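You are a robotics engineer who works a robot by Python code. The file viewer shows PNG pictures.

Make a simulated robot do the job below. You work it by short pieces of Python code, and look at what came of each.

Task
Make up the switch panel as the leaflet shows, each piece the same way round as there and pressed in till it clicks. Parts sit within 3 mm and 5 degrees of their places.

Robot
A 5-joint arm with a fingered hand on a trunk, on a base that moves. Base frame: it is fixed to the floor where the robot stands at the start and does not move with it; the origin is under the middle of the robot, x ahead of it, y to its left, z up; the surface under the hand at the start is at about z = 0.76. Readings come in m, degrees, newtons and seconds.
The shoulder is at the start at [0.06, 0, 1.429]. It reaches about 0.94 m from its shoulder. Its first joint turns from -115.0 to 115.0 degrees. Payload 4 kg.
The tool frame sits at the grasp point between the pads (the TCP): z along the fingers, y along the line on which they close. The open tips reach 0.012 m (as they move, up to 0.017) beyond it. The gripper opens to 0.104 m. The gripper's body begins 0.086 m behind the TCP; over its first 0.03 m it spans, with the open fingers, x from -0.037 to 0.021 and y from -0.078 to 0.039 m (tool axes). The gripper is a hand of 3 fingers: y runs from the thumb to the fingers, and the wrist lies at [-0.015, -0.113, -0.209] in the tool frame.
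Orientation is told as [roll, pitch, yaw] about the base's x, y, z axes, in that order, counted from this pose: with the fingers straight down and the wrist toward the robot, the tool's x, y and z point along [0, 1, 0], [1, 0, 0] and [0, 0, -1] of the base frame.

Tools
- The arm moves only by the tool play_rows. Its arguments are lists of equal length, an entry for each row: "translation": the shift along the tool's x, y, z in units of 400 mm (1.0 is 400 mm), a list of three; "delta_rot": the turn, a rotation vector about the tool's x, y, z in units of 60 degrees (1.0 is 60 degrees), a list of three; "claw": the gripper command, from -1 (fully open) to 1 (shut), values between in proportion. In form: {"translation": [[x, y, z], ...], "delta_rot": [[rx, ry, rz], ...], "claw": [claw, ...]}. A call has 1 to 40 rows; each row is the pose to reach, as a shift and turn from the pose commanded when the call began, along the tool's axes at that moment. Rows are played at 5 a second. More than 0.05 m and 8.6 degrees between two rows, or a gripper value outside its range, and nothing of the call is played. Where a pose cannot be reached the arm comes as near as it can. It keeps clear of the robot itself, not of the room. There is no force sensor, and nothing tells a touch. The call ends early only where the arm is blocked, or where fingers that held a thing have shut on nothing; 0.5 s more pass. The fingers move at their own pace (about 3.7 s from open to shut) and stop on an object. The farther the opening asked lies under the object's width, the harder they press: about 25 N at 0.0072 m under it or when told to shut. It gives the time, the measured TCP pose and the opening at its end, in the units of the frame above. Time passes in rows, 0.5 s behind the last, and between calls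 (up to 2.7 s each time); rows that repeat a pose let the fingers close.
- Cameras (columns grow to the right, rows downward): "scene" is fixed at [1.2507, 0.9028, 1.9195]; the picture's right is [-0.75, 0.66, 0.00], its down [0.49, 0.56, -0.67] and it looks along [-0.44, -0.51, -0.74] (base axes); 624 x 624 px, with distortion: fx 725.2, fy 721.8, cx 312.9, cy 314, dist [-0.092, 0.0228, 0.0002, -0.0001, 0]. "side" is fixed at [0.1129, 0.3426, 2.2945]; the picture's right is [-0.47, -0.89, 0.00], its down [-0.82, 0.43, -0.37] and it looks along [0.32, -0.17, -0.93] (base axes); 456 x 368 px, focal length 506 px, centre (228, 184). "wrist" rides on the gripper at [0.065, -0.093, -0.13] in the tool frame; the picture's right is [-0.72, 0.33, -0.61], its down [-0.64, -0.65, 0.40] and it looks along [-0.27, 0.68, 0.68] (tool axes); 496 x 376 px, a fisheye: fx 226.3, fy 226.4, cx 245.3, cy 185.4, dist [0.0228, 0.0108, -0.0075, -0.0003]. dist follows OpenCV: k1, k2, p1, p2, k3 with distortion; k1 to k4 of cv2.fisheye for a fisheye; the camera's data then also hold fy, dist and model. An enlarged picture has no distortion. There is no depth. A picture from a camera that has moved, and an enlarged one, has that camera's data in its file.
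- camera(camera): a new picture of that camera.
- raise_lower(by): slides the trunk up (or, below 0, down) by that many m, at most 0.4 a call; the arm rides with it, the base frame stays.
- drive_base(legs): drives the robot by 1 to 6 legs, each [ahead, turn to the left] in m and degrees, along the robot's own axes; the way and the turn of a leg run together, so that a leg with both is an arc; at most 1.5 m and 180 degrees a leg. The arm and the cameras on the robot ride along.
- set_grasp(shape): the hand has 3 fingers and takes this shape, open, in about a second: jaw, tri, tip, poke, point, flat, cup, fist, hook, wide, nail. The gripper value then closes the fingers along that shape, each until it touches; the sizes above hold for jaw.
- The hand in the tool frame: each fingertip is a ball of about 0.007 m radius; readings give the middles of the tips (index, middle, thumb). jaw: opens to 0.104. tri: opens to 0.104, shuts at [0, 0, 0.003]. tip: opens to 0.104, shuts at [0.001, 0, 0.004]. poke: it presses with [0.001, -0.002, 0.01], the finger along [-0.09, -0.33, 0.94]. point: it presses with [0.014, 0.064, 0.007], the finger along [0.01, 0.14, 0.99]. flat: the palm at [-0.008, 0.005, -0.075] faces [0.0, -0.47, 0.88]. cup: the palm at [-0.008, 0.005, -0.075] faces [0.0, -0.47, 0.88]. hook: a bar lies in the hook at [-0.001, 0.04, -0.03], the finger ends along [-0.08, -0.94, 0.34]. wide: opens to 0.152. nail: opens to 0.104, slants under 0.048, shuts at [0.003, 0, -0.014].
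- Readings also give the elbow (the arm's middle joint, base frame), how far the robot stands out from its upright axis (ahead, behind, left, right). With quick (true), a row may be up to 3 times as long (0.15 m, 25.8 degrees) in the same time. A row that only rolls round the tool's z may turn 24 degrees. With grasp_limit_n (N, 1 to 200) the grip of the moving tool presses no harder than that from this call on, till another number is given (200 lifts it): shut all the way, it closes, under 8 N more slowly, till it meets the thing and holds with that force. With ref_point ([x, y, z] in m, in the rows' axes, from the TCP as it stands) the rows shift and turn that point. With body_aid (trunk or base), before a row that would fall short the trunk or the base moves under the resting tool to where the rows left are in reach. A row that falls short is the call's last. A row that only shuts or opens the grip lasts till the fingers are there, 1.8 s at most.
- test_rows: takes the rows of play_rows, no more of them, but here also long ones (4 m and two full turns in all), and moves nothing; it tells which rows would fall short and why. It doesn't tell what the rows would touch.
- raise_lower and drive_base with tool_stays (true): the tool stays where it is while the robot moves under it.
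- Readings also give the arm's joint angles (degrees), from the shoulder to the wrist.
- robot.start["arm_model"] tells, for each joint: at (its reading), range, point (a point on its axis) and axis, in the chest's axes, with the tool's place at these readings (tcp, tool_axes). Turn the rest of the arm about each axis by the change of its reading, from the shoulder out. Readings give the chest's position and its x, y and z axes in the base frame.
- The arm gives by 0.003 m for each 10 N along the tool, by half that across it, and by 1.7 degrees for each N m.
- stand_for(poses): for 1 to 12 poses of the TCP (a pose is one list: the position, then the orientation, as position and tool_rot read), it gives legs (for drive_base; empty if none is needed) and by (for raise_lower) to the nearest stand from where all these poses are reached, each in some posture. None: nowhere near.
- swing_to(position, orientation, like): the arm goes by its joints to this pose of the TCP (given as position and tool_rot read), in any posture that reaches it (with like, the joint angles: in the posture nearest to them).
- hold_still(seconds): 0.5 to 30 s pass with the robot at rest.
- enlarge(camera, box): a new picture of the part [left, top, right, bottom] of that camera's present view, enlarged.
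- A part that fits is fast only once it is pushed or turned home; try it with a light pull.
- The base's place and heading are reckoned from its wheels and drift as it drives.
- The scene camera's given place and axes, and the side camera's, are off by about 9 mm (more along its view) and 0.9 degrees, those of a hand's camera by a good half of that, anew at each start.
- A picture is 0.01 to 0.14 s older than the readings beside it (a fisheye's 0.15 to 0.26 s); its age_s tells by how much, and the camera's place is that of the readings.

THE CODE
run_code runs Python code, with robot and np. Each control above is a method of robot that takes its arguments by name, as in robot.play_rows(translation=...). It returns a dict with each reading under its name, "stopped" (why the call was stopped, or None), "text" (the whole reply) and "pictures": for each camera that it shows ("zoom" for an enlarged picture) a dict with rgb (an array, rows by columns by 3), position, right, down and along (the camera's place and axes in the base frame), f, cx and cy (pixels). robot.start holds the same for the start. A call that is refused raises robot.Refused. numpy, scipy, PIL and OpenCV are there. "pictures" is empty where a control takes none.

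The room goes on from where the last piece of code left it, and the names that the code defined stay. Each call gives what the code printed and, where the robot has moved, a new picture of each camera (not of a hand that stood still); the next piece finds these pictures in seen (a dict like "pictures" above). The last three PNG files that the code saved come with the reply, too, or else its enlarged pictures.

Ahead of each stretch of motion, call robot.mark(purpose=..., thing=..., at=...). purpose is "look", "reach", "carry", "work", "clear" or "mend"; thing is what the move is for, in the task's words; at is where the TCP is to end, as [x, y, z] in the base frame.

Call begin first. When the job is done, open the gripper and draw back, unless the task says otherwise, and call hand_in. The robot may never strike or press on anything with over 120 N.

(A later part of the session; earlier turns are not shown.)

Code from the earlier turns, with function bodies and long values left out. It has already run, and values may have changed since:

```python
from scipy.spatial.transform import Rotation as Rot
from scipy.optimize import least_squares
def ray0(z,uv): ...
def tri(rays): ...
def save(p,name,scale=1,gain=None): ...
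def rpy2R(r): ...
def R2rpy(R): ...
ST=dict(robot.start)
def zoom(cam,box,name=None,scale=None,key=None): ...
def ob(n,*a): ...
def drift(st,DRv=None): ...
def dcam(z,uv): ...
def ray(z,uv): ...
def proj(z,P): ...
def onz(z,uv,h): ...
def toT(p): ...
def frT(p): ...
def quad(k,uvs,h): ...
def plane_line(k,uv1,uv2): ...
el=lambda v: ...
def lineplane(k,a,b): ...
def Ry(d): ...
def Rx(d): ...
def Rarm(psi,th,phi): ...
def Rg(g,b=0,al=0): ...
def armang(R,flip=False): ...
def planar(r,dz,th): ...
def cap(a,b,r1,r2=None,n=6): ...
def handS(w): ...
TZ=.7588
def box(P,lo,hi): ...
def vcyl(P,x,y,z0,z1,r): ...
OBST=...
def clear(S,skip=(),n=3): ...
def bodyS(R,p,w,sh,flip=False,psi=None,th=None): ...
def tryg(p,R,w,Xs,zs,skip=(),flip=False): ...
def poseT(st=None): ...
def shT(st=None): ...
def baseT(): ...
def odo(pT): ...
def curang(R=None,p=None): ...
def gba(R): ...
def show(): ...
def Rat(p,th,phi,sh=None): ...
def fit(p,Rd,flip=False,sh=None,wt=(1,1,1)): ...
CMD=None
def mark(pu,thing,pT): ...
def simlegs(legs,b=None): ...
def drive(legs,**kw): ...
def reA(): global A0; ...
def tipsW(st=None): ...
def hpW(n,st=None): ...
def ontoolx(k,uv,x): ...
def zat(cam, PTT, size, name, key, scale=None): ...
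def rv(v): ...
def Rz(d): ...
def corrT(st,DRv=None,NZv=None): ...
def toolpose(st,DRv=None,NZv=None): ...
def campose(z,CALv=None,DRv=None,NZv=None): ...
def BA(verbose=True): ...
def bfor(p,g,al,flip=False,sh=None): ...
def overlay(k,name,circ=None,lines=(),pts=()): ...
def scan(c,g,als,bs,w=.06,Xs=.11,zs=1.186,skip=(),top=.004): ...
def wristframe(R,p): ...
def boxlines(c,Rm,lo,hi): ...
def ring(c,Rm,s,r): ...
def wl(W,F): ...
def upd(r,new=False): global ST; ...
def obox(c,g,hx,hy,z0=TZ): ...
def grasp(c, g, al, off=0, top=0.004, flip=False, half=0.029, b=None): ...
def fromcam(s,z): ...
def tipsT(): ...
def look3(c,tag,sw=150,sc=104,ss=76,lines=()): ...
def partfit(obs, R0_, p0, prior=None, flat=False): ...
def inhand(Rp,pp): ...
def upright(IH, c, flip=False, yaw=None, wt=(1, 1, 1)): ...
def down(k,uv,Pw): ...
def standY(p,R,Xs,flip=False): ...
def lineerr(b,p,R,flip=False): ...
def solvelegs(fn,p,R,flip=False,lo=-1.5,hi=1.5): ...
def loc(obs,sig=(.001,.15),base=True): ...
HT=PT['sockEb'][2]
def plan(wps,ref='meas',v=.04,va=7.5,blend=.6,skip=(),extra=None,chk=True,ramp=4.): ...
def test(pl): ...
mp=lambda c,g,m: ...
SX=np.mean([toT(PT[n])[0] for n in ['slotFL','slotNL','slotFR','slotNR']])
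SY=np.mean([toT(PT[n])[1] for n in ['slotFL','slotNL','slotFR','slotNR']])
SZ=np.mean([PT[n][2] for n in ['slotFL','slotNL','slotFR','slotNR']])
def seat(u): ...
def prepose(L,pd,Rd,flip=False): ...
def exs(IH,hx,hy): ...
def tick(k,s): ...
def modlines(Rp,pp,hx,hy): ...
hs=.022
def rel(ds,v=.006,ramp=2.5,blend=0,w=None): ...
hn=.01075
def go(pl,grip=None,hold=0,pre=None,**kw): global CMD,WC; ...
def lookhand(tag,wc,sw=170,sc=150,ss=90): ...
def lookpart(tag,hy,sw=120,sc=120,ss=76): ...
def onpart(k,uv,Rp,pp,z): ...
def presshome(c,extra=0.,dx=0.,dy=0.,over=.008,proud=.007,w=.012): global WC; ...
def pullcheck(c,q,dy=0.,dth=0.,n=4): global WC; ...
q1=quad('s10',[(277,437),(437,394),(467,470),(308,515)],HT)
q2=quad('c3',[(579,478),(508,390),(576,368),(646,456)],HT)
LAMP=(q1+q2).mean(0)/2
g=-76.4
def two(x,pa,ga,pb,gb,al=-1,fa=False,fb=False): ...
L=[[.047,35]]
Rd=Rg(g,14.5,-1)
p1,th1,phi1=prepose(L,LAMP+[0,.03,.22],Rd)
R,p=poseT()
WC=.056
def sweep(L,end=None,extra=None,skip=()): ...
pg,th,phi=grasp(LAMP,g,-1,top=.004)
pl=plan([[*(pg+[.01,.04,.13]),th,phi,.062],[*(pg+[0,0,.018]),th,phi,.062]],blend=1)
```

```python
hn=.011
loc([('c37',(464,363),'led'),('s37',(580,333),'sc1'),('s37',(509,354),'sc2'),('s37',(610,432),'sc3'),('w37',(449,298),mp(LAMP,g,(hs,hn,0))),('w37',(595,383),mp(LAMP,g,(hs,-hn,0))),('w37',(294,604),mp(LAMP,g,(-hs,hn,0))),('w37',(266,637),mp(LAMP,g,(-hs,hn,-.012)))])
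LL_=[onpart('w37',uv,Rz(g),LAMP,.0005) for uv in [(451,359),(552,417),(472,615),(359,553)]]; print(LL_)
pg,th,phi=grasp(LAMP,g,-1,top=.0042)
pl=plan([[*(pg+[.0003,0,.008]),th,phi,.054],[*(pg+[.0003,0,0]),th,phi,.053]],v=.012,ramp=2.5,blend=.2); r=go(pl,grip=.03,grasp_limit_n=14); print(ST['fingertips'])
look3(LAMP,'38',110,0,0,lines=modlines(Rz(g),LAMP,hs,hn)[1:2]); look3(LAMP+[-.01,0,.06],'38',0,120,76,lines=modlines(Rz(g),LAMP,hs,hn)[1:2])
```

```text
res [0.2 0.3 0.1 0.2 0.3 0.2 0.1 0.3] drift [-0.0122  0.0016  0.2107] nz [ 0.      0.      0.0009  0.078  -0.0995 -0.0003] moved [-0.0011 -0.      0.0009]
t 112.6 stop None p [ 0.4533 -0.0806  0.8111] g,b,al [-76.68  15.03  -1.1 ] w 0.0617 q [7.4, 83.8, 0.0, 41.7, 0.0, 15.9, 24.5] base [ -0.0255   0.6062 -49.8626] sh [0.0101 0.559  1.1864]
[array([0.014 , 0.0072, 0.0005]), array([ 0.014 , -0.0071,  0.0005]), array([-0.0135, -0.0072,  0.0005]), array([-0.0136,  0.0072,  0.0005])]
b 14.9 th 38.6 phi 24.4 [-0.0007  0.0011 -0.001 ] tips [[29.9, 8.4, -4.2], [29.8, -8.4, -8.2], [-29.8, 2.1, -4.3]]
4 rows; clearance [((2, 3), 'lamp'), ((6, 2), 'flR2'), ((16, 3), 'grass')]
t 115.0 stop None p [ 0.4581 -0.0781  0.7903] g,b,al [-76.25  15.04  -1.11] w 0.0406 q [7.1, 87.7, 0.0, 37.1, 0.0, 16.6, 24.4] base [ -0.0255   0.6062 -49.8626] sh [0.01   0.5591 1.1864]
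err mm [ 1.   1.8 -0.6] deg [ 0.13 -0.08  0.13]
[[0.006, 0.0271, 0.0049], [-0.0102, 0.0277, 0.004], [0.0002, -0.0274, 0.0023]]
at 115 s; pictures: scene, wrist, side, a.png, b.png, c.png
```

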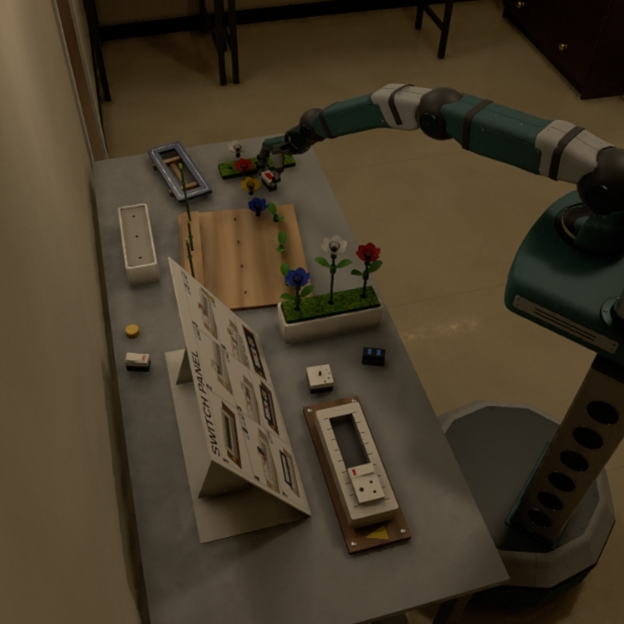

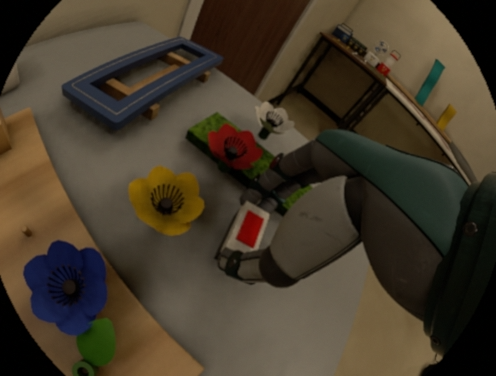

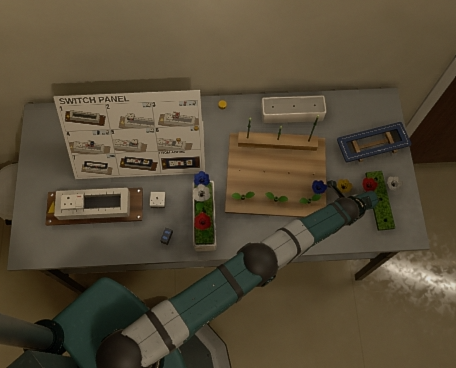

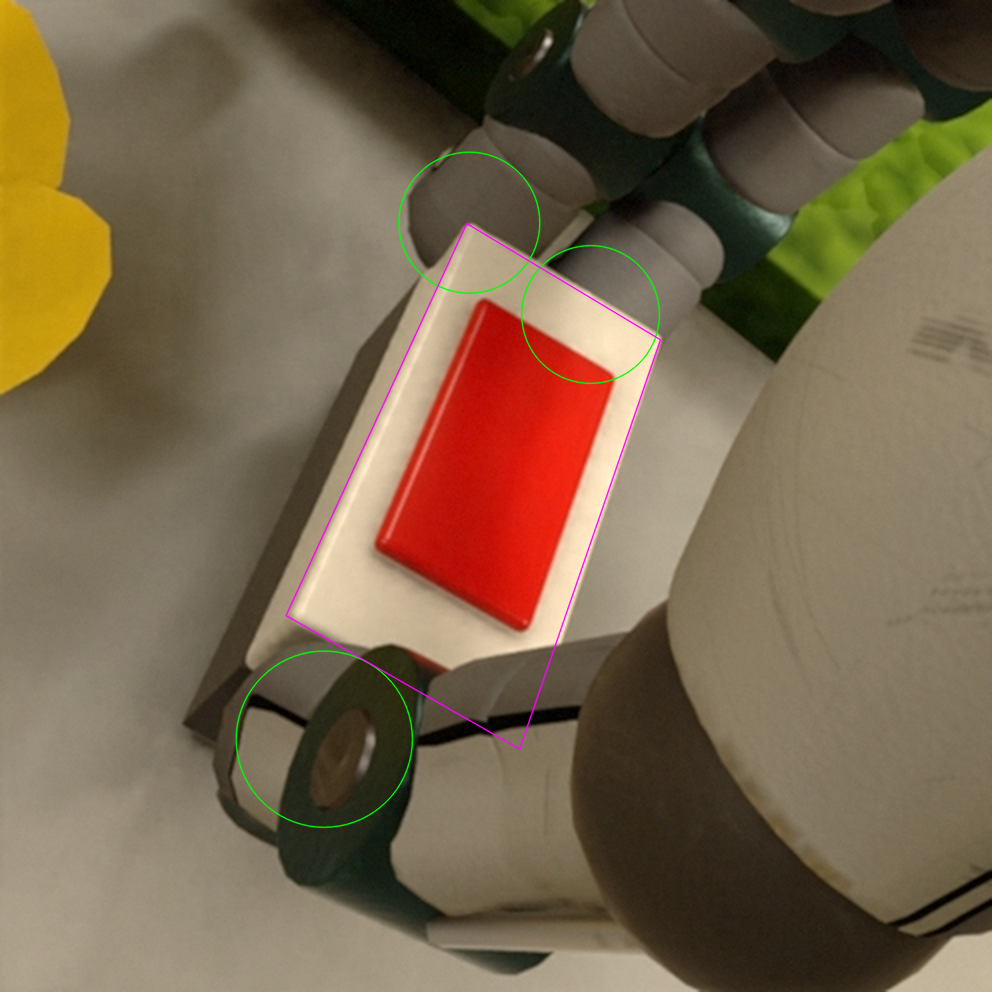

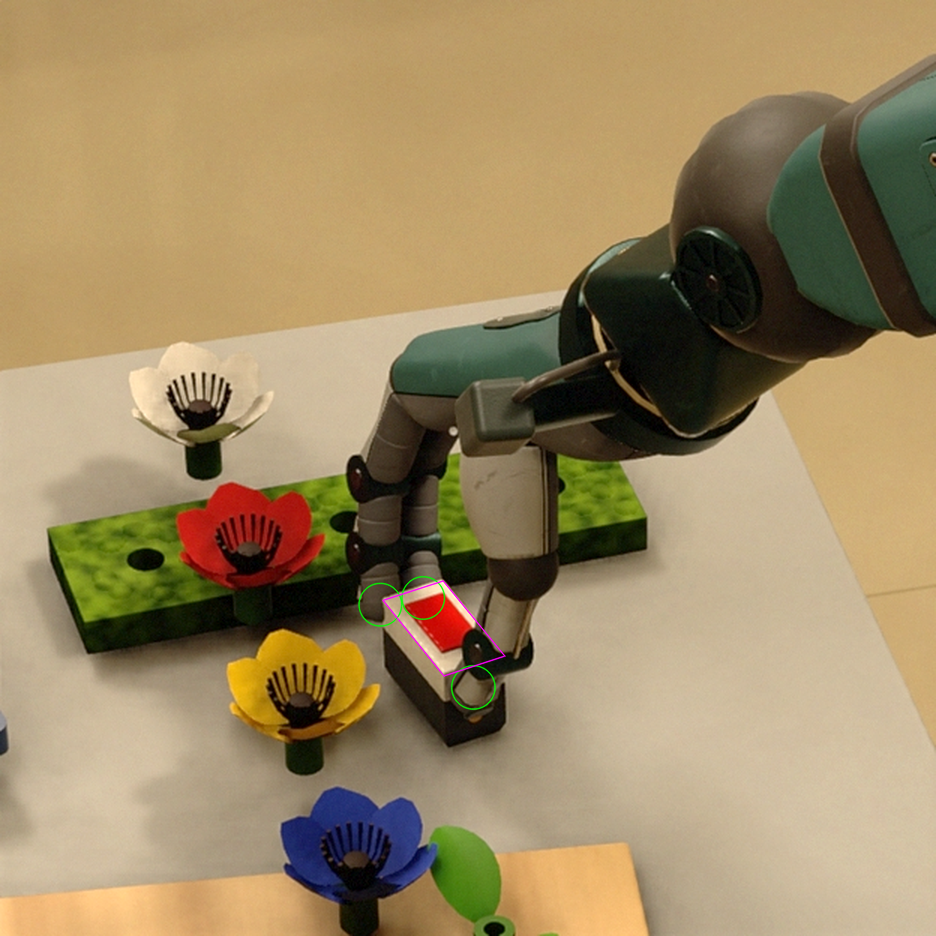

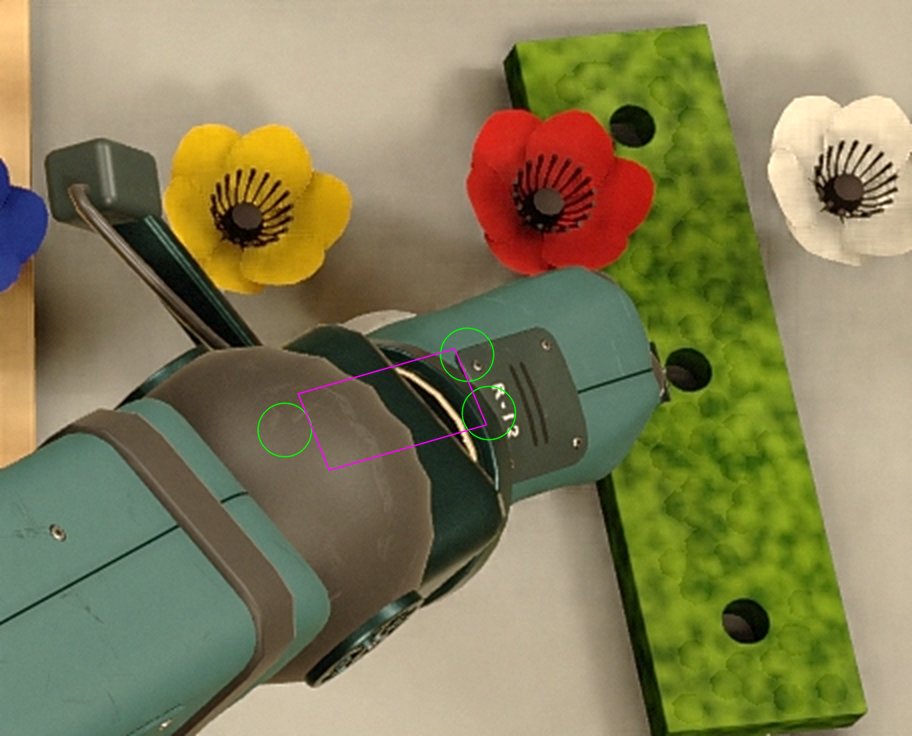

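```python
loc([('c38',(453,431),'led'),('s38',(546,345),'sc1'),('s38',(477,366),'sc2'),('s38',(577,442),'sc3')],base=False)
Rp,pp=partfit([('w38',(481,297),LL_[0]),('w38',(616,375),LL_[1]),('w38',(527,632),LL_[2]),('w38',(374,549),LL_[3]),('w38',(469,221),(hs,hn,0)),('w38',(662,335),(hs,-hn,0)),('w38',(243,663),(-hs,hn,-.012)),('c38',(385,598),(hs,hn,0)),('c38',(443,578),(hs,-hn,0))],Rz(g),LAMP,flat=True)
B1=onpart('w38',(182,724),Rp,pp,-.030); print(B1)
IH=inhand(Rp,pp); c=seat(3.5); pd,th2,phi2=upright(IH,c,yaw=0,wt=(1,1,1.5))
R,p=poseT(); _,th,phi=curang(); OBST.pop('lamp')
pl=plan([[*(p+[0,0,.09]),th,phi,WC],[.47,.10,1.04,th,phi,WC],[.50,.40,1.08,th2,phi2,WC],[.50,.62,1.05,th2,phi2,WC],[*(pd+[0,-.015,.13]),th2,phi2,WC],[*(pd+[0,-.002,.044]),th2,phi2,WC]],extra=exs(IH,hs,hn),blend=1); assert test(pl)
mark('carry','red lamp module',pd); r=go(pl,hold=1); lookpart('39',hn)
```

```text
res [0.1 0.1 0.1 0.2] drift [-0.0122  0.0016  0.2107] nz [-0.0004 -0.0007  0.0002  0.0545 -0.0294 -0.0231] moved [-0.0001 -0.0008 -0.0007]
t 115.0 stop None p [ 0.458  -0.079   0.7896] g,b,al [-76.28  14.97  -1.07] w 0.0406 q [7.1, 87.7, 0.0, 37.1, 0.0, 16.6, 24.4] base [ -0.0255   0.6062 -49.8626] sh [0.01   0.5591 1.1864]
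part p [ 0.4551 -0.08    0.7923] tiltX,tiltY,yaw [  0.     0.   -75.93] res mm [0.3 0.4 0.2 0.1 0.2 0.4 0.2 0.7 0.1]
[-0.0218  0.011  -0.03  ]
psi 19.1 th 38.5 phi 24.6 part tiltX,tiltY,yaw [0.06 0.02 0.02]
30 rows; clearance [((7, 29), 'socket'), ((9, 0), 'flR2'), ((16, 0), 'table'), ((21, 0), 'flY')]
t 121.4 stop None p [0.494  0.7549 0.8592] g,b,al [-0.48 15.02 -1.39] w 0.0402 q [-68.8, 46.2, 0.0, 119.1, 0.0, -23.6, 24.5] base [ -0.0255   0.6062 -49.8626] sh [0.0102 0.5593 1.1864]
err mm [ 0.3  0.1 -3.8] deg [-0.01  0.3   0.05]
ticks [(1, 'F', [66, 165]), (2, 'F', [219, 253]), (3, 'F', [370, 339]), (3, 'N', [176, 732]), (4, 'F', [517, 423]), (4, 'N', [354, 829]), (5, 'F', [661, 505]), (5, 'N', [528, 922]), (6, 'F', [803, 586]), (7, 'F', [942, 666])]
at 121 s; pictures: scene, wrist, side, a.png, b.png, c.png
```

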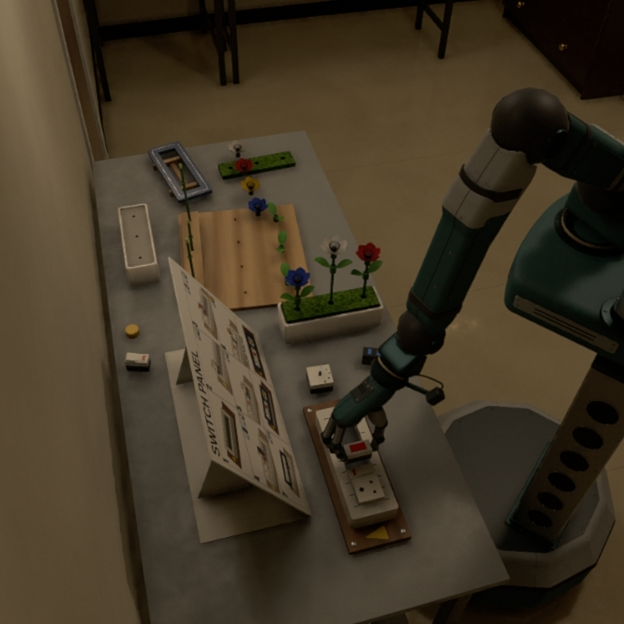

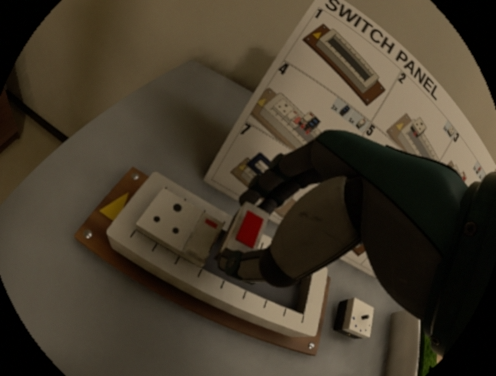

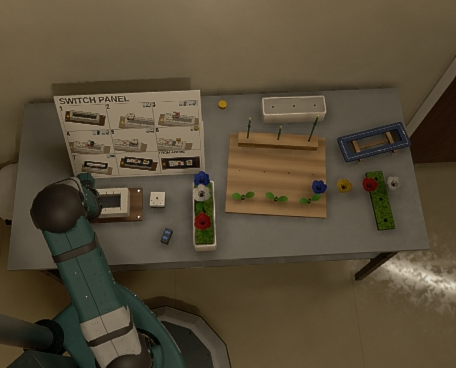

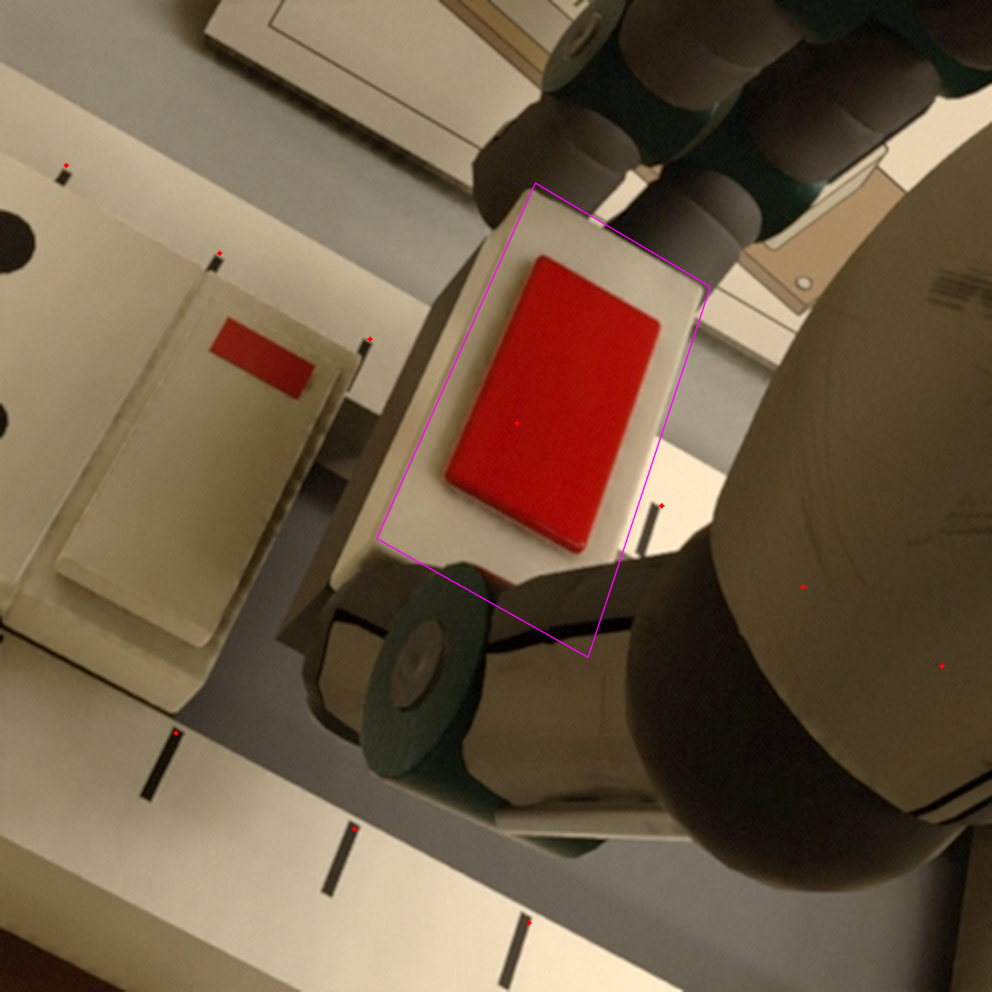

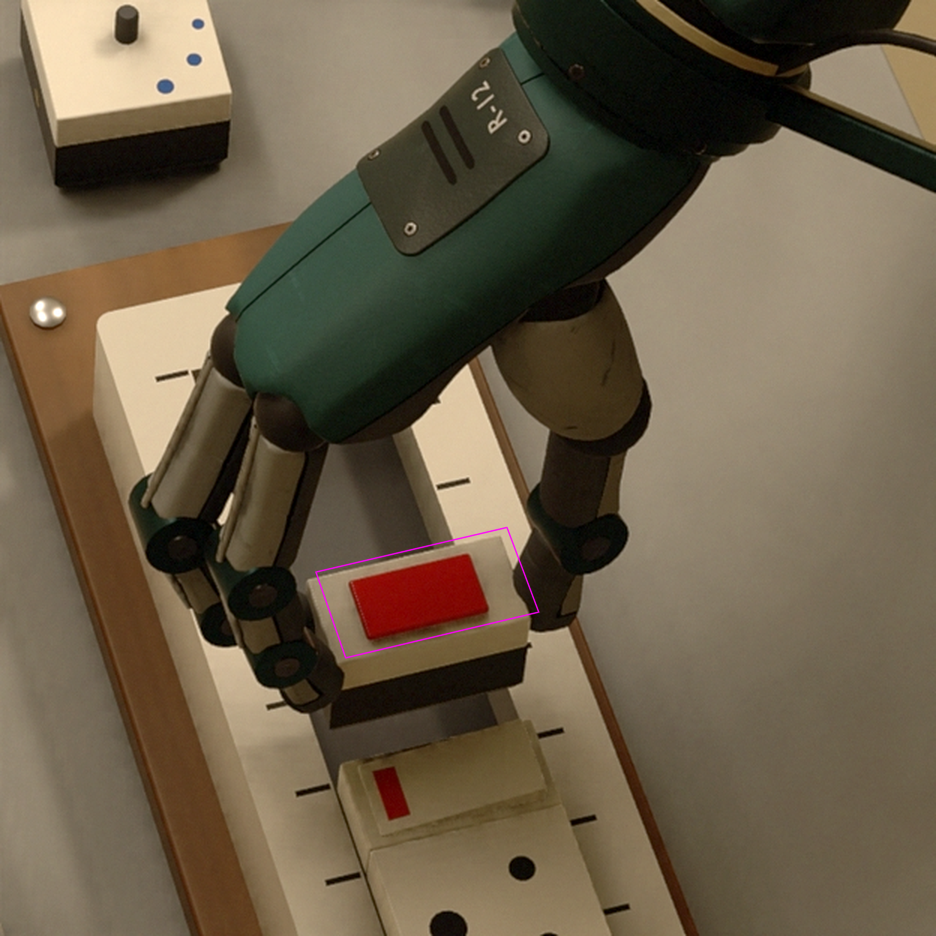

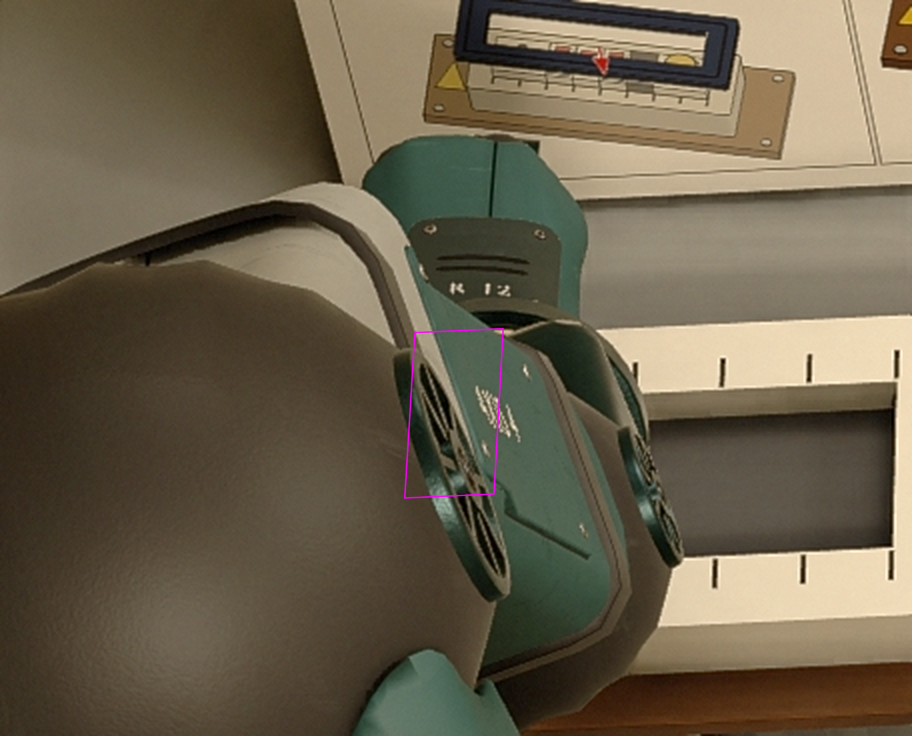

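```python
loc([('c39',(410,229),'sc1'),('c39',(524,136),'sc2'),('c39',(374,155),'sc3'),('s39',(430,230),'sc1'),('s39',(541,234),'sc3'),('w39',(162,764),tick(3,'N')),('w39',(341,859),tick(4,'N')),('w39',(515,951),tick(5,'N')),('w39',(649,530),tick(5,'F'))],sig=(.002,.2))
R,p=poseT(); print(p+R@IH[1])
Rp,pp=partfit([('w39',(540,254),LL_[0]),('w39',(661,323),LL_[1]),('w39',(582,555),LL_[2]),('w39',(444,479),LL_[3]),('w39',(530,186),(hs,hn,0)),('w39',(705,288),(hs,-hn,0)),('w39',(329,582),(-hs,hn,-.012)),('w39',(274,639),B1),
('c39',(368,640),LL_[0]),('c39',(349,581),LL_[1]),('c39',(469,554),LL_[2]),('c39',(489,611),LL_[3]),('c39',(501,535),(-hs,-hn,0)),('c39',(307,580),(hs,-hn,0)),('c39',(529,644),(-hs,hn,-.012))],R@IH[0],p+R@IH[1]); print(c)
```

```text
res [0.2 0.1 0.5 0.2 0.4 0.3 0.  0.4 0.6] drift [-0.0094  0.0014  0.0131] nz [ 0.     -0.     -0.     -0.3574 -0.2259 -0.0008] moved [ 0.0033  0.     -0.0002]
t 121.4 stop None p [0.4973 0.755  0.8589] g,b,al [-0.66 14.73 -1.04] w 0.0402 q [-68.8, 46.2, 0.0, 119.1, 0.0, -23.6, 24.5] base [ -0.0229   0.6072 -50.0603] sh [0.0127 0.5601 1.1864]
[0.4976 0.7519 0.8616]
part p [0.4965 0.7528 0.8624] tiltX,tiltY,yaw [-1.2   0.75 -0.54] res mm [0.5 0.6 0.6 0.4 0.4 0.1 0.6 0.6 0.5 0.3 0.4 0.4 1.  1.1 0.7]
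[0.494  0.7537 0.8216]
at 121 s; pictures: none, as the robot has not moved
```

```python
def blendIH(Rp,pp,k=.7):
    a=inhand(Rp,pp); return Rot.from_matrix([a[0],IH[0]]).mean([k,1-k]).as_matrix(),k*a[1]+(1-k)*IH[1]
IH=blendIH(Rp,pp); pd,th,phi=upright(IH,c,yaw=0,wt=(1,1,1.5))
mark('work','red lamp module',pd)
r=go(plan([[*(pd+[0,-.0008,.035]),th,phi,WC],[*(pd+[0,0,.016]),th,phi,WC],[*(pd+[0,0,.005]),th,phi,WC]],v=.007,ramp=2.5,blend=0,chk=False),hold=1); print(tipsT()-c)
lookpart('40',hn,120,104,0)
```

```text
psi 19.0 th 39.2 phi 24.5 part tiltX,tiltY,yaw [-0.44 -0.15 -0.16]
t 123.2 stop None p [0.4947 0.7555 0.8247] g,b,al [-0.6  15.09 -0.13] w 0.0403 q [-69.0, 51.9, 0.0, 117.6, 0.0, -28.6, 24.7] base [ -0.0229   0.6072 -50.0603] sh [0.0125 0.56   1.1865]
err mm [ 0.3 -0.7  1.3] deg [-0.13 -0.25 -0.26]
[[ 0.0279  0.0086 -0.0002]
 [ 0.0287 -0.0076 -0.0029]
 [-0.0267  0.0029  0.001 ]]
ticks [(1, 'F', [134, 23]), (2, 'F', [308, 123]), (2, 'N', [67, 534]), (3, 'F', [477, 222]), (3, 'N', [280, 650]), (4, 'F', [642, 318]), (4, 'N', [487, 762]), (5, 'F', [804, 411]), (5, 'N', [688, 872]), (6, 'F', [962, 503]), (6, 'N', [884, 978])]
at 123 s; pictures: scene, wrist, side, a.png, b.png
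```

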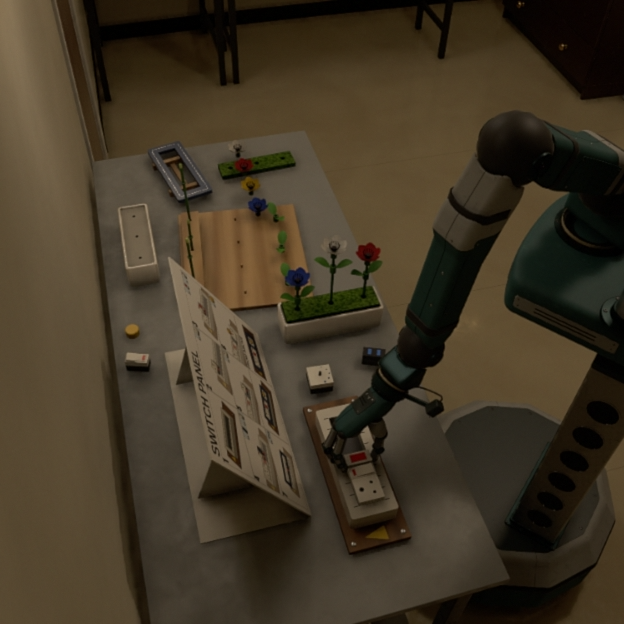

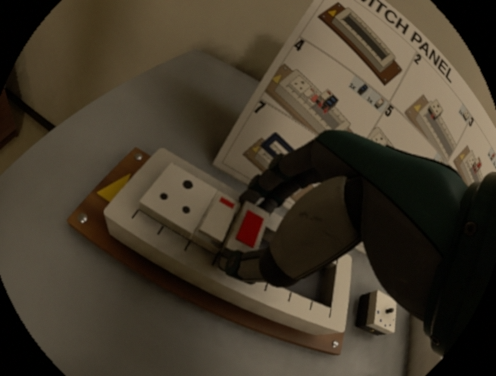

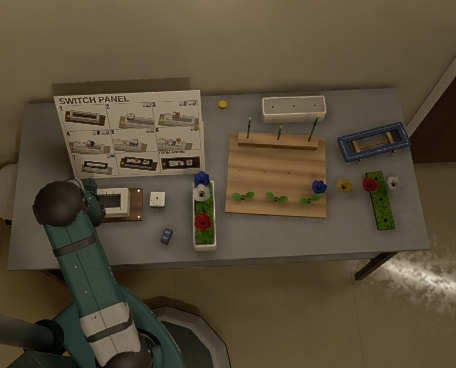

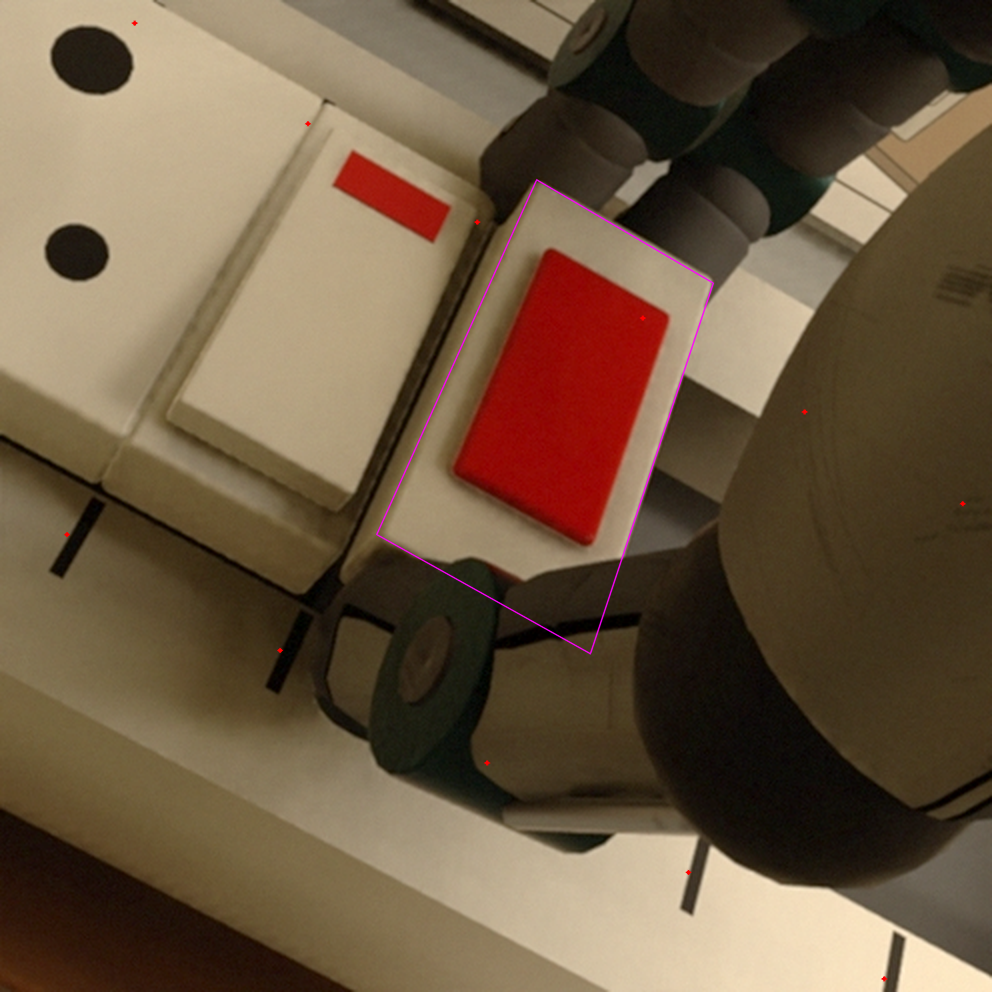

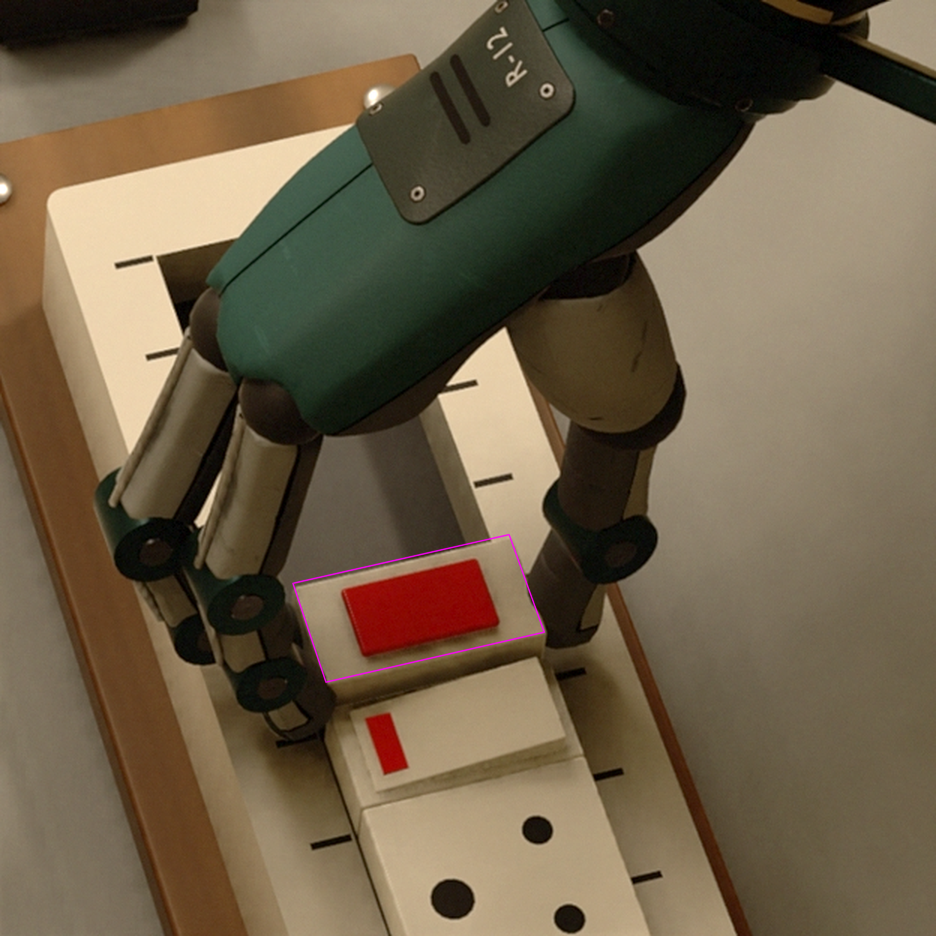

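```python
q=presshome(c,extra=.0005,dx=0,dy=.0015,proud=.008,over=.009)
look3(c,'41',120,104,0)
```

```text
t 126.3 stop None p [0.4936 0.7544 0.8497] g,b,al [-0.59 15.   -0.19] w 0.0143 q [-68.9, 47.7, 0.0, 119.7, 0.0, -26.4, 24.6] base [ -0.0229   0.6072 -50.0603] sh [0.0127 0.56   1.1864]
err mm [-0.7 -0.9  1.4] deg [-0.22 -0.19 -0.18]
t 128.0 stop None p [0.4946 0.7518 0.8356] g,b,al [-0.62 15.05  0.51] w 0.013 q [-68.7, 50.4, 0.0, 118.7, 0.0, -28.8, 24.3] base [ -0.0229   0.6072 -50.0603] sh [0.0118 0.5594 1.1858]
err mm [ 0.4 -3.6  8.3] deg [-0.18 -0.9  -0.19]
tips [[ 0.0087  0.0056  0.0133]
 [ 0.0128 -0.0125  0.0099]
 [-0.0119 -0.0009  0.0123]]
at 128 s; pictures: scene, wrist, side, a.png, b.png
```

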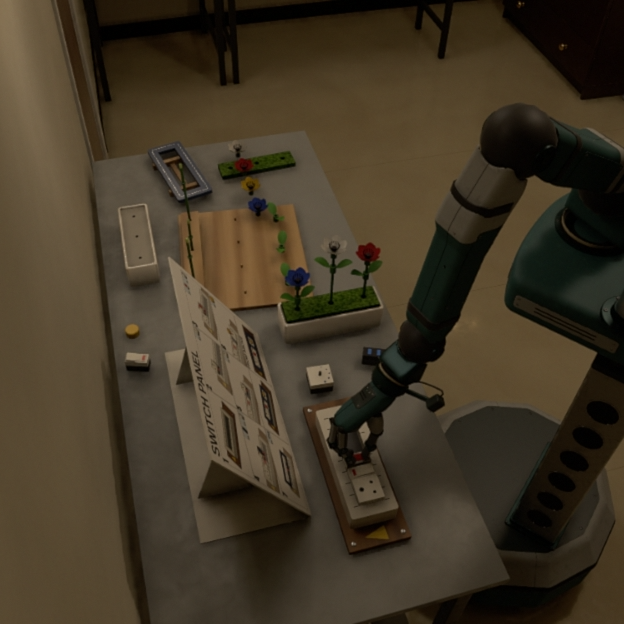

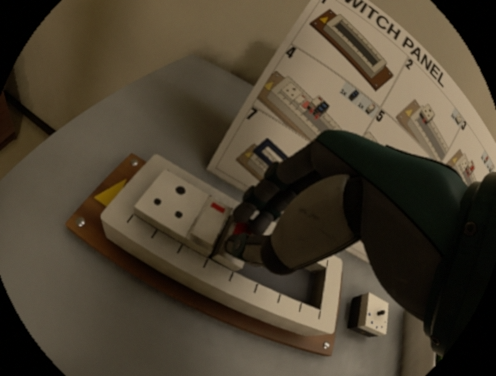

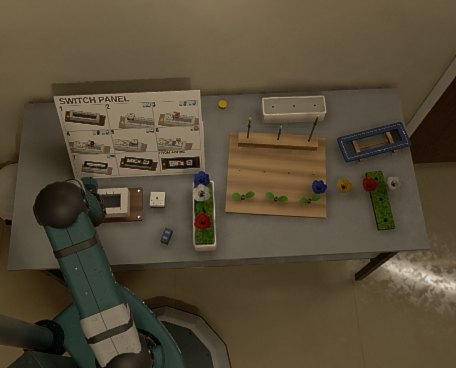

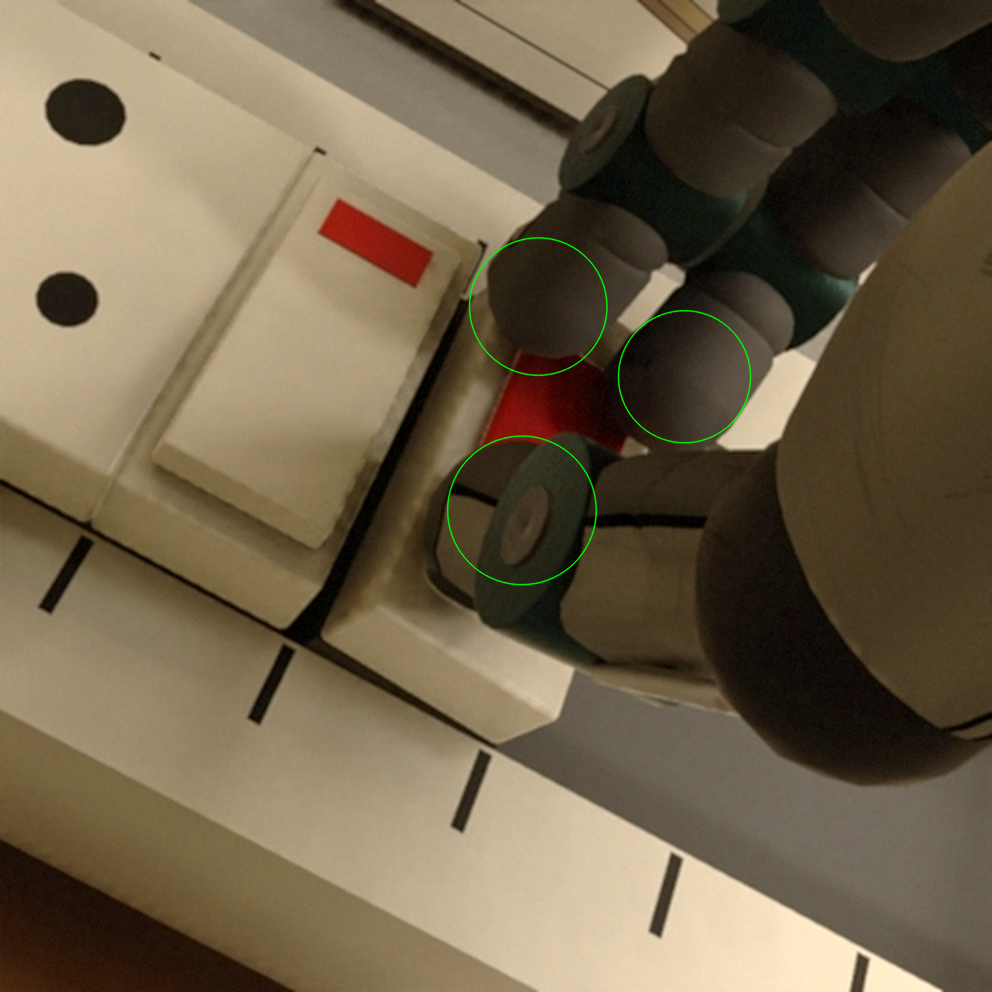

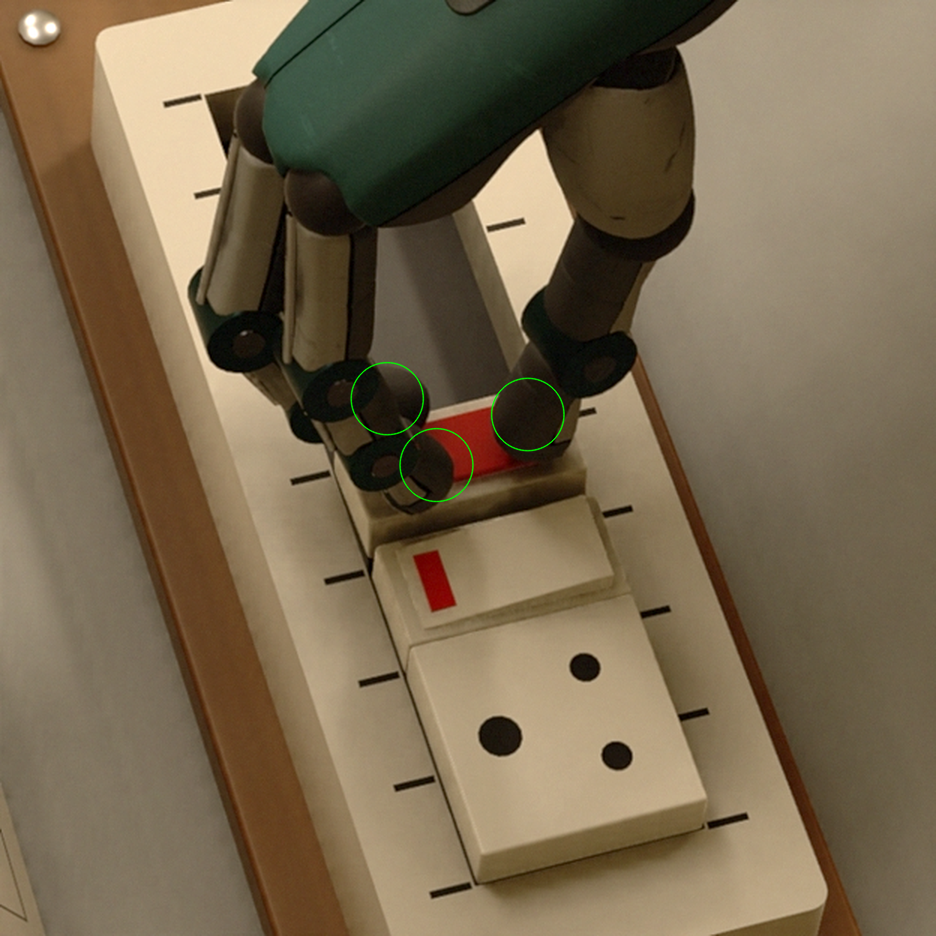

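```python
R,p=poseT(); _,th,phi=curang(*CMD); mark('mend','red lamp module',p+[0,.006,-.002])
r=go(plan([[*(p+[0,.0045,-.002]),th,phi,WC],[*(p+[0,.0075,-.002]),th,phi,WC]],ref='cmd',v=.004,ramp=1.5,blend=0,chk=False),hold=1); print(tipsT()-c)
look3(c,'42',120,104,0)
```

```text
t 129.5 stop None p [0.4957 0.7577 0.8365] g,b,al [-0.14 15.09  0.11] w 0.0133 q [-69.2, 50.1, 0.0, 118.2, 0.0, -27.7, 24.3] base [ -0.0229   0.6072 -50.0603] sh [0.0133 0.5582 1.1856]
err mm [ 1.1 -1.5  2.9] deg [-0.16 -0.5  -0.12]
[[ 0.0097  0.0099  0.0145]
 [ 0.0123 -0.0059  0.0105]
 [-0.0049  0.0053  0.0157]]
at 129 s; pictures: scene, wrist, side, a.png, b.png
```

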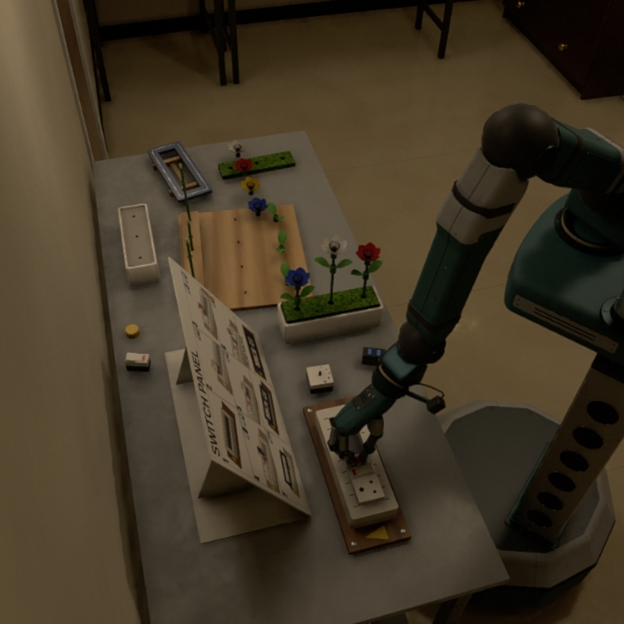

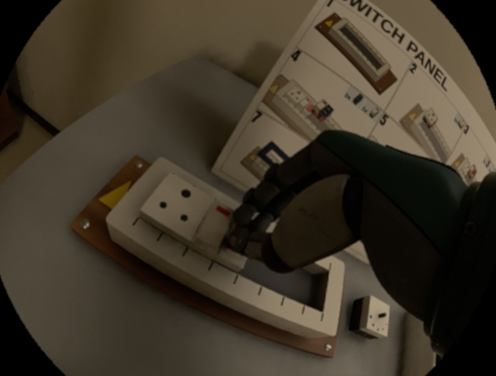

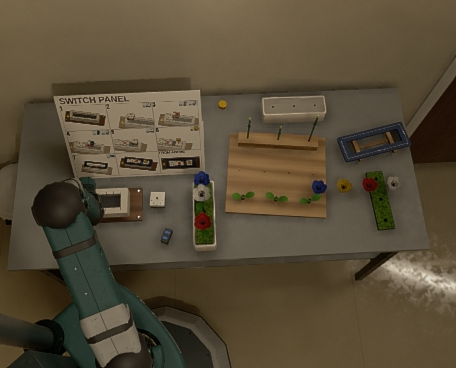

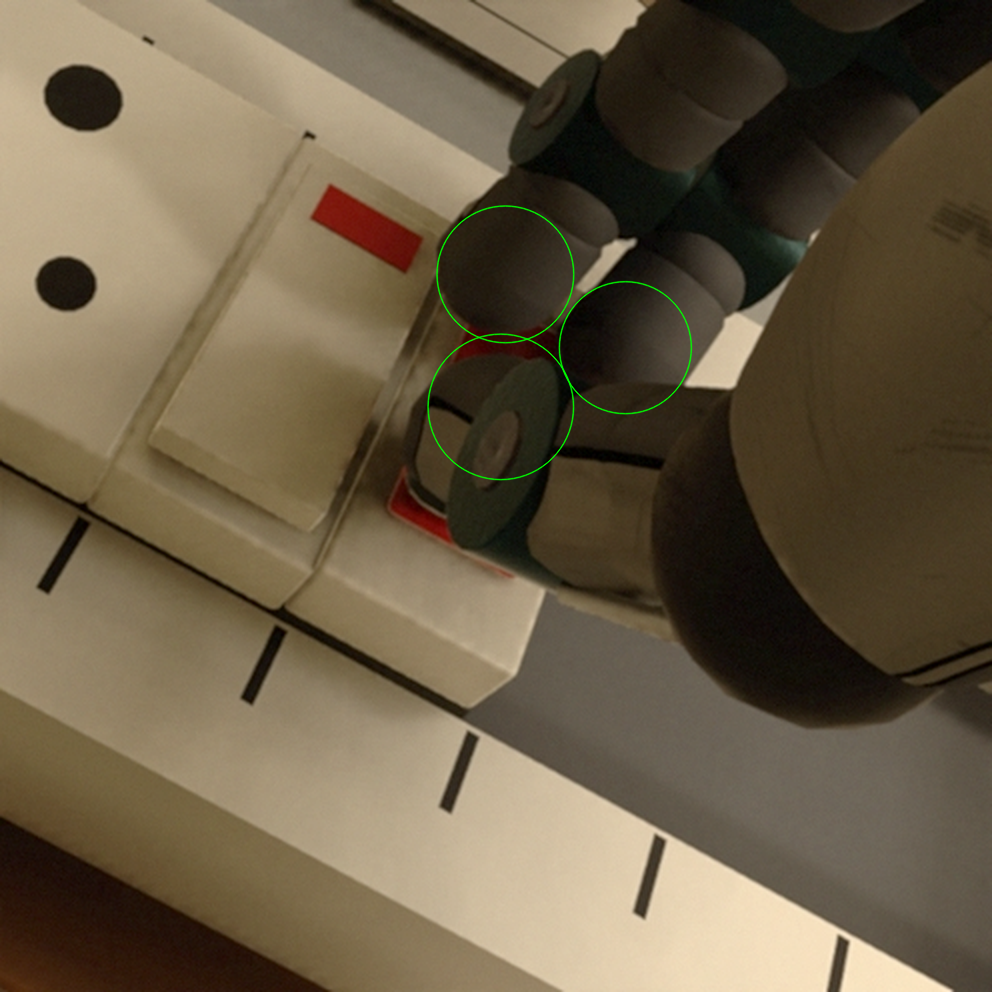

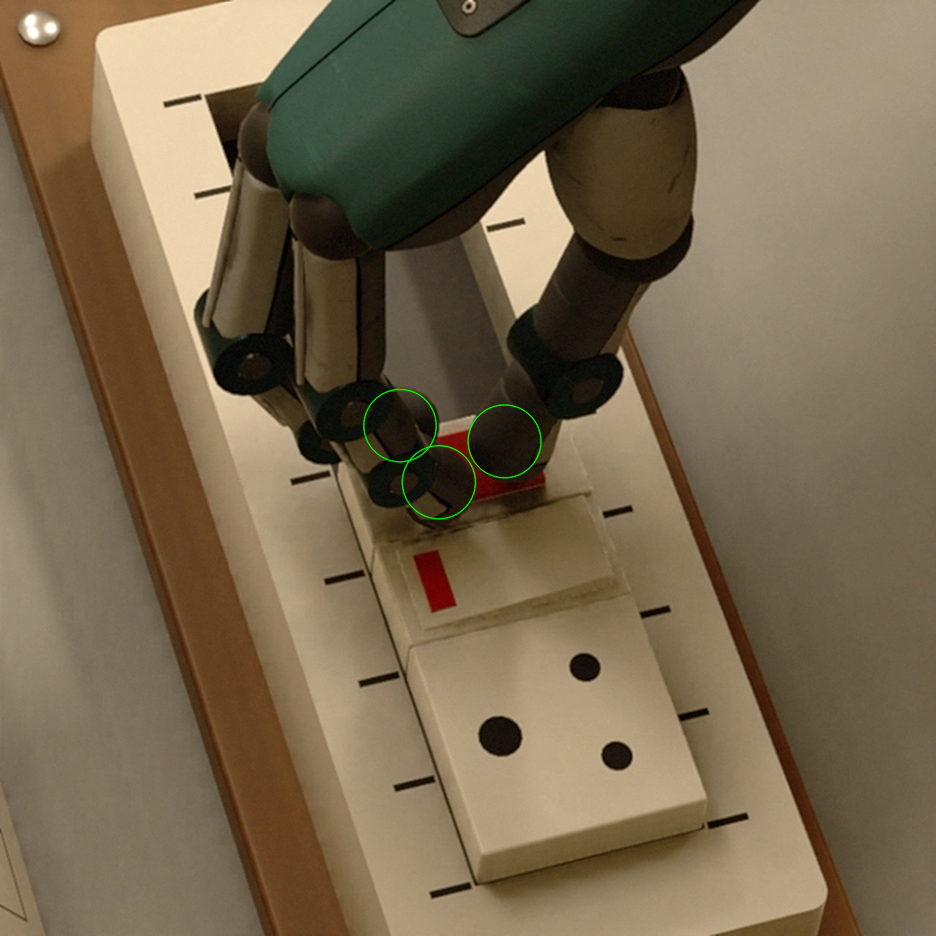

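```python
mark('work','red lamp module',CMD[1]+[0,.0015,-.007])
r=go(rel([[-.0005,.0015,-.007]],v=.004,ramp=1.5),hold=1); print(tipsT()-c)
look3(c,'43',120,104,0)
```

```text
t 131.0 stop None p [0.496  0.7562 0.8358] g,b,al [-0.1  14.98  0.54] w 0.0116 q [-69.1, 50.4, 0.0, 118.1, 0.0, -28.2, 24.1] base [ -0.0229   0.6072 -50.0603] sh [0.011  0.5592 1.1851]
err mm [ 1.9 -4.5  9.2] deg [-0.37 -0.97 -0.28]
[[ 0.0148  0.0094  0.0126]
 [ 0.0124 -0.0074  0.0092]
 [-0.0112  0.0027  0.0117]]
at 131 s; pictures: scene, wrist, side, a.png, b.png
```

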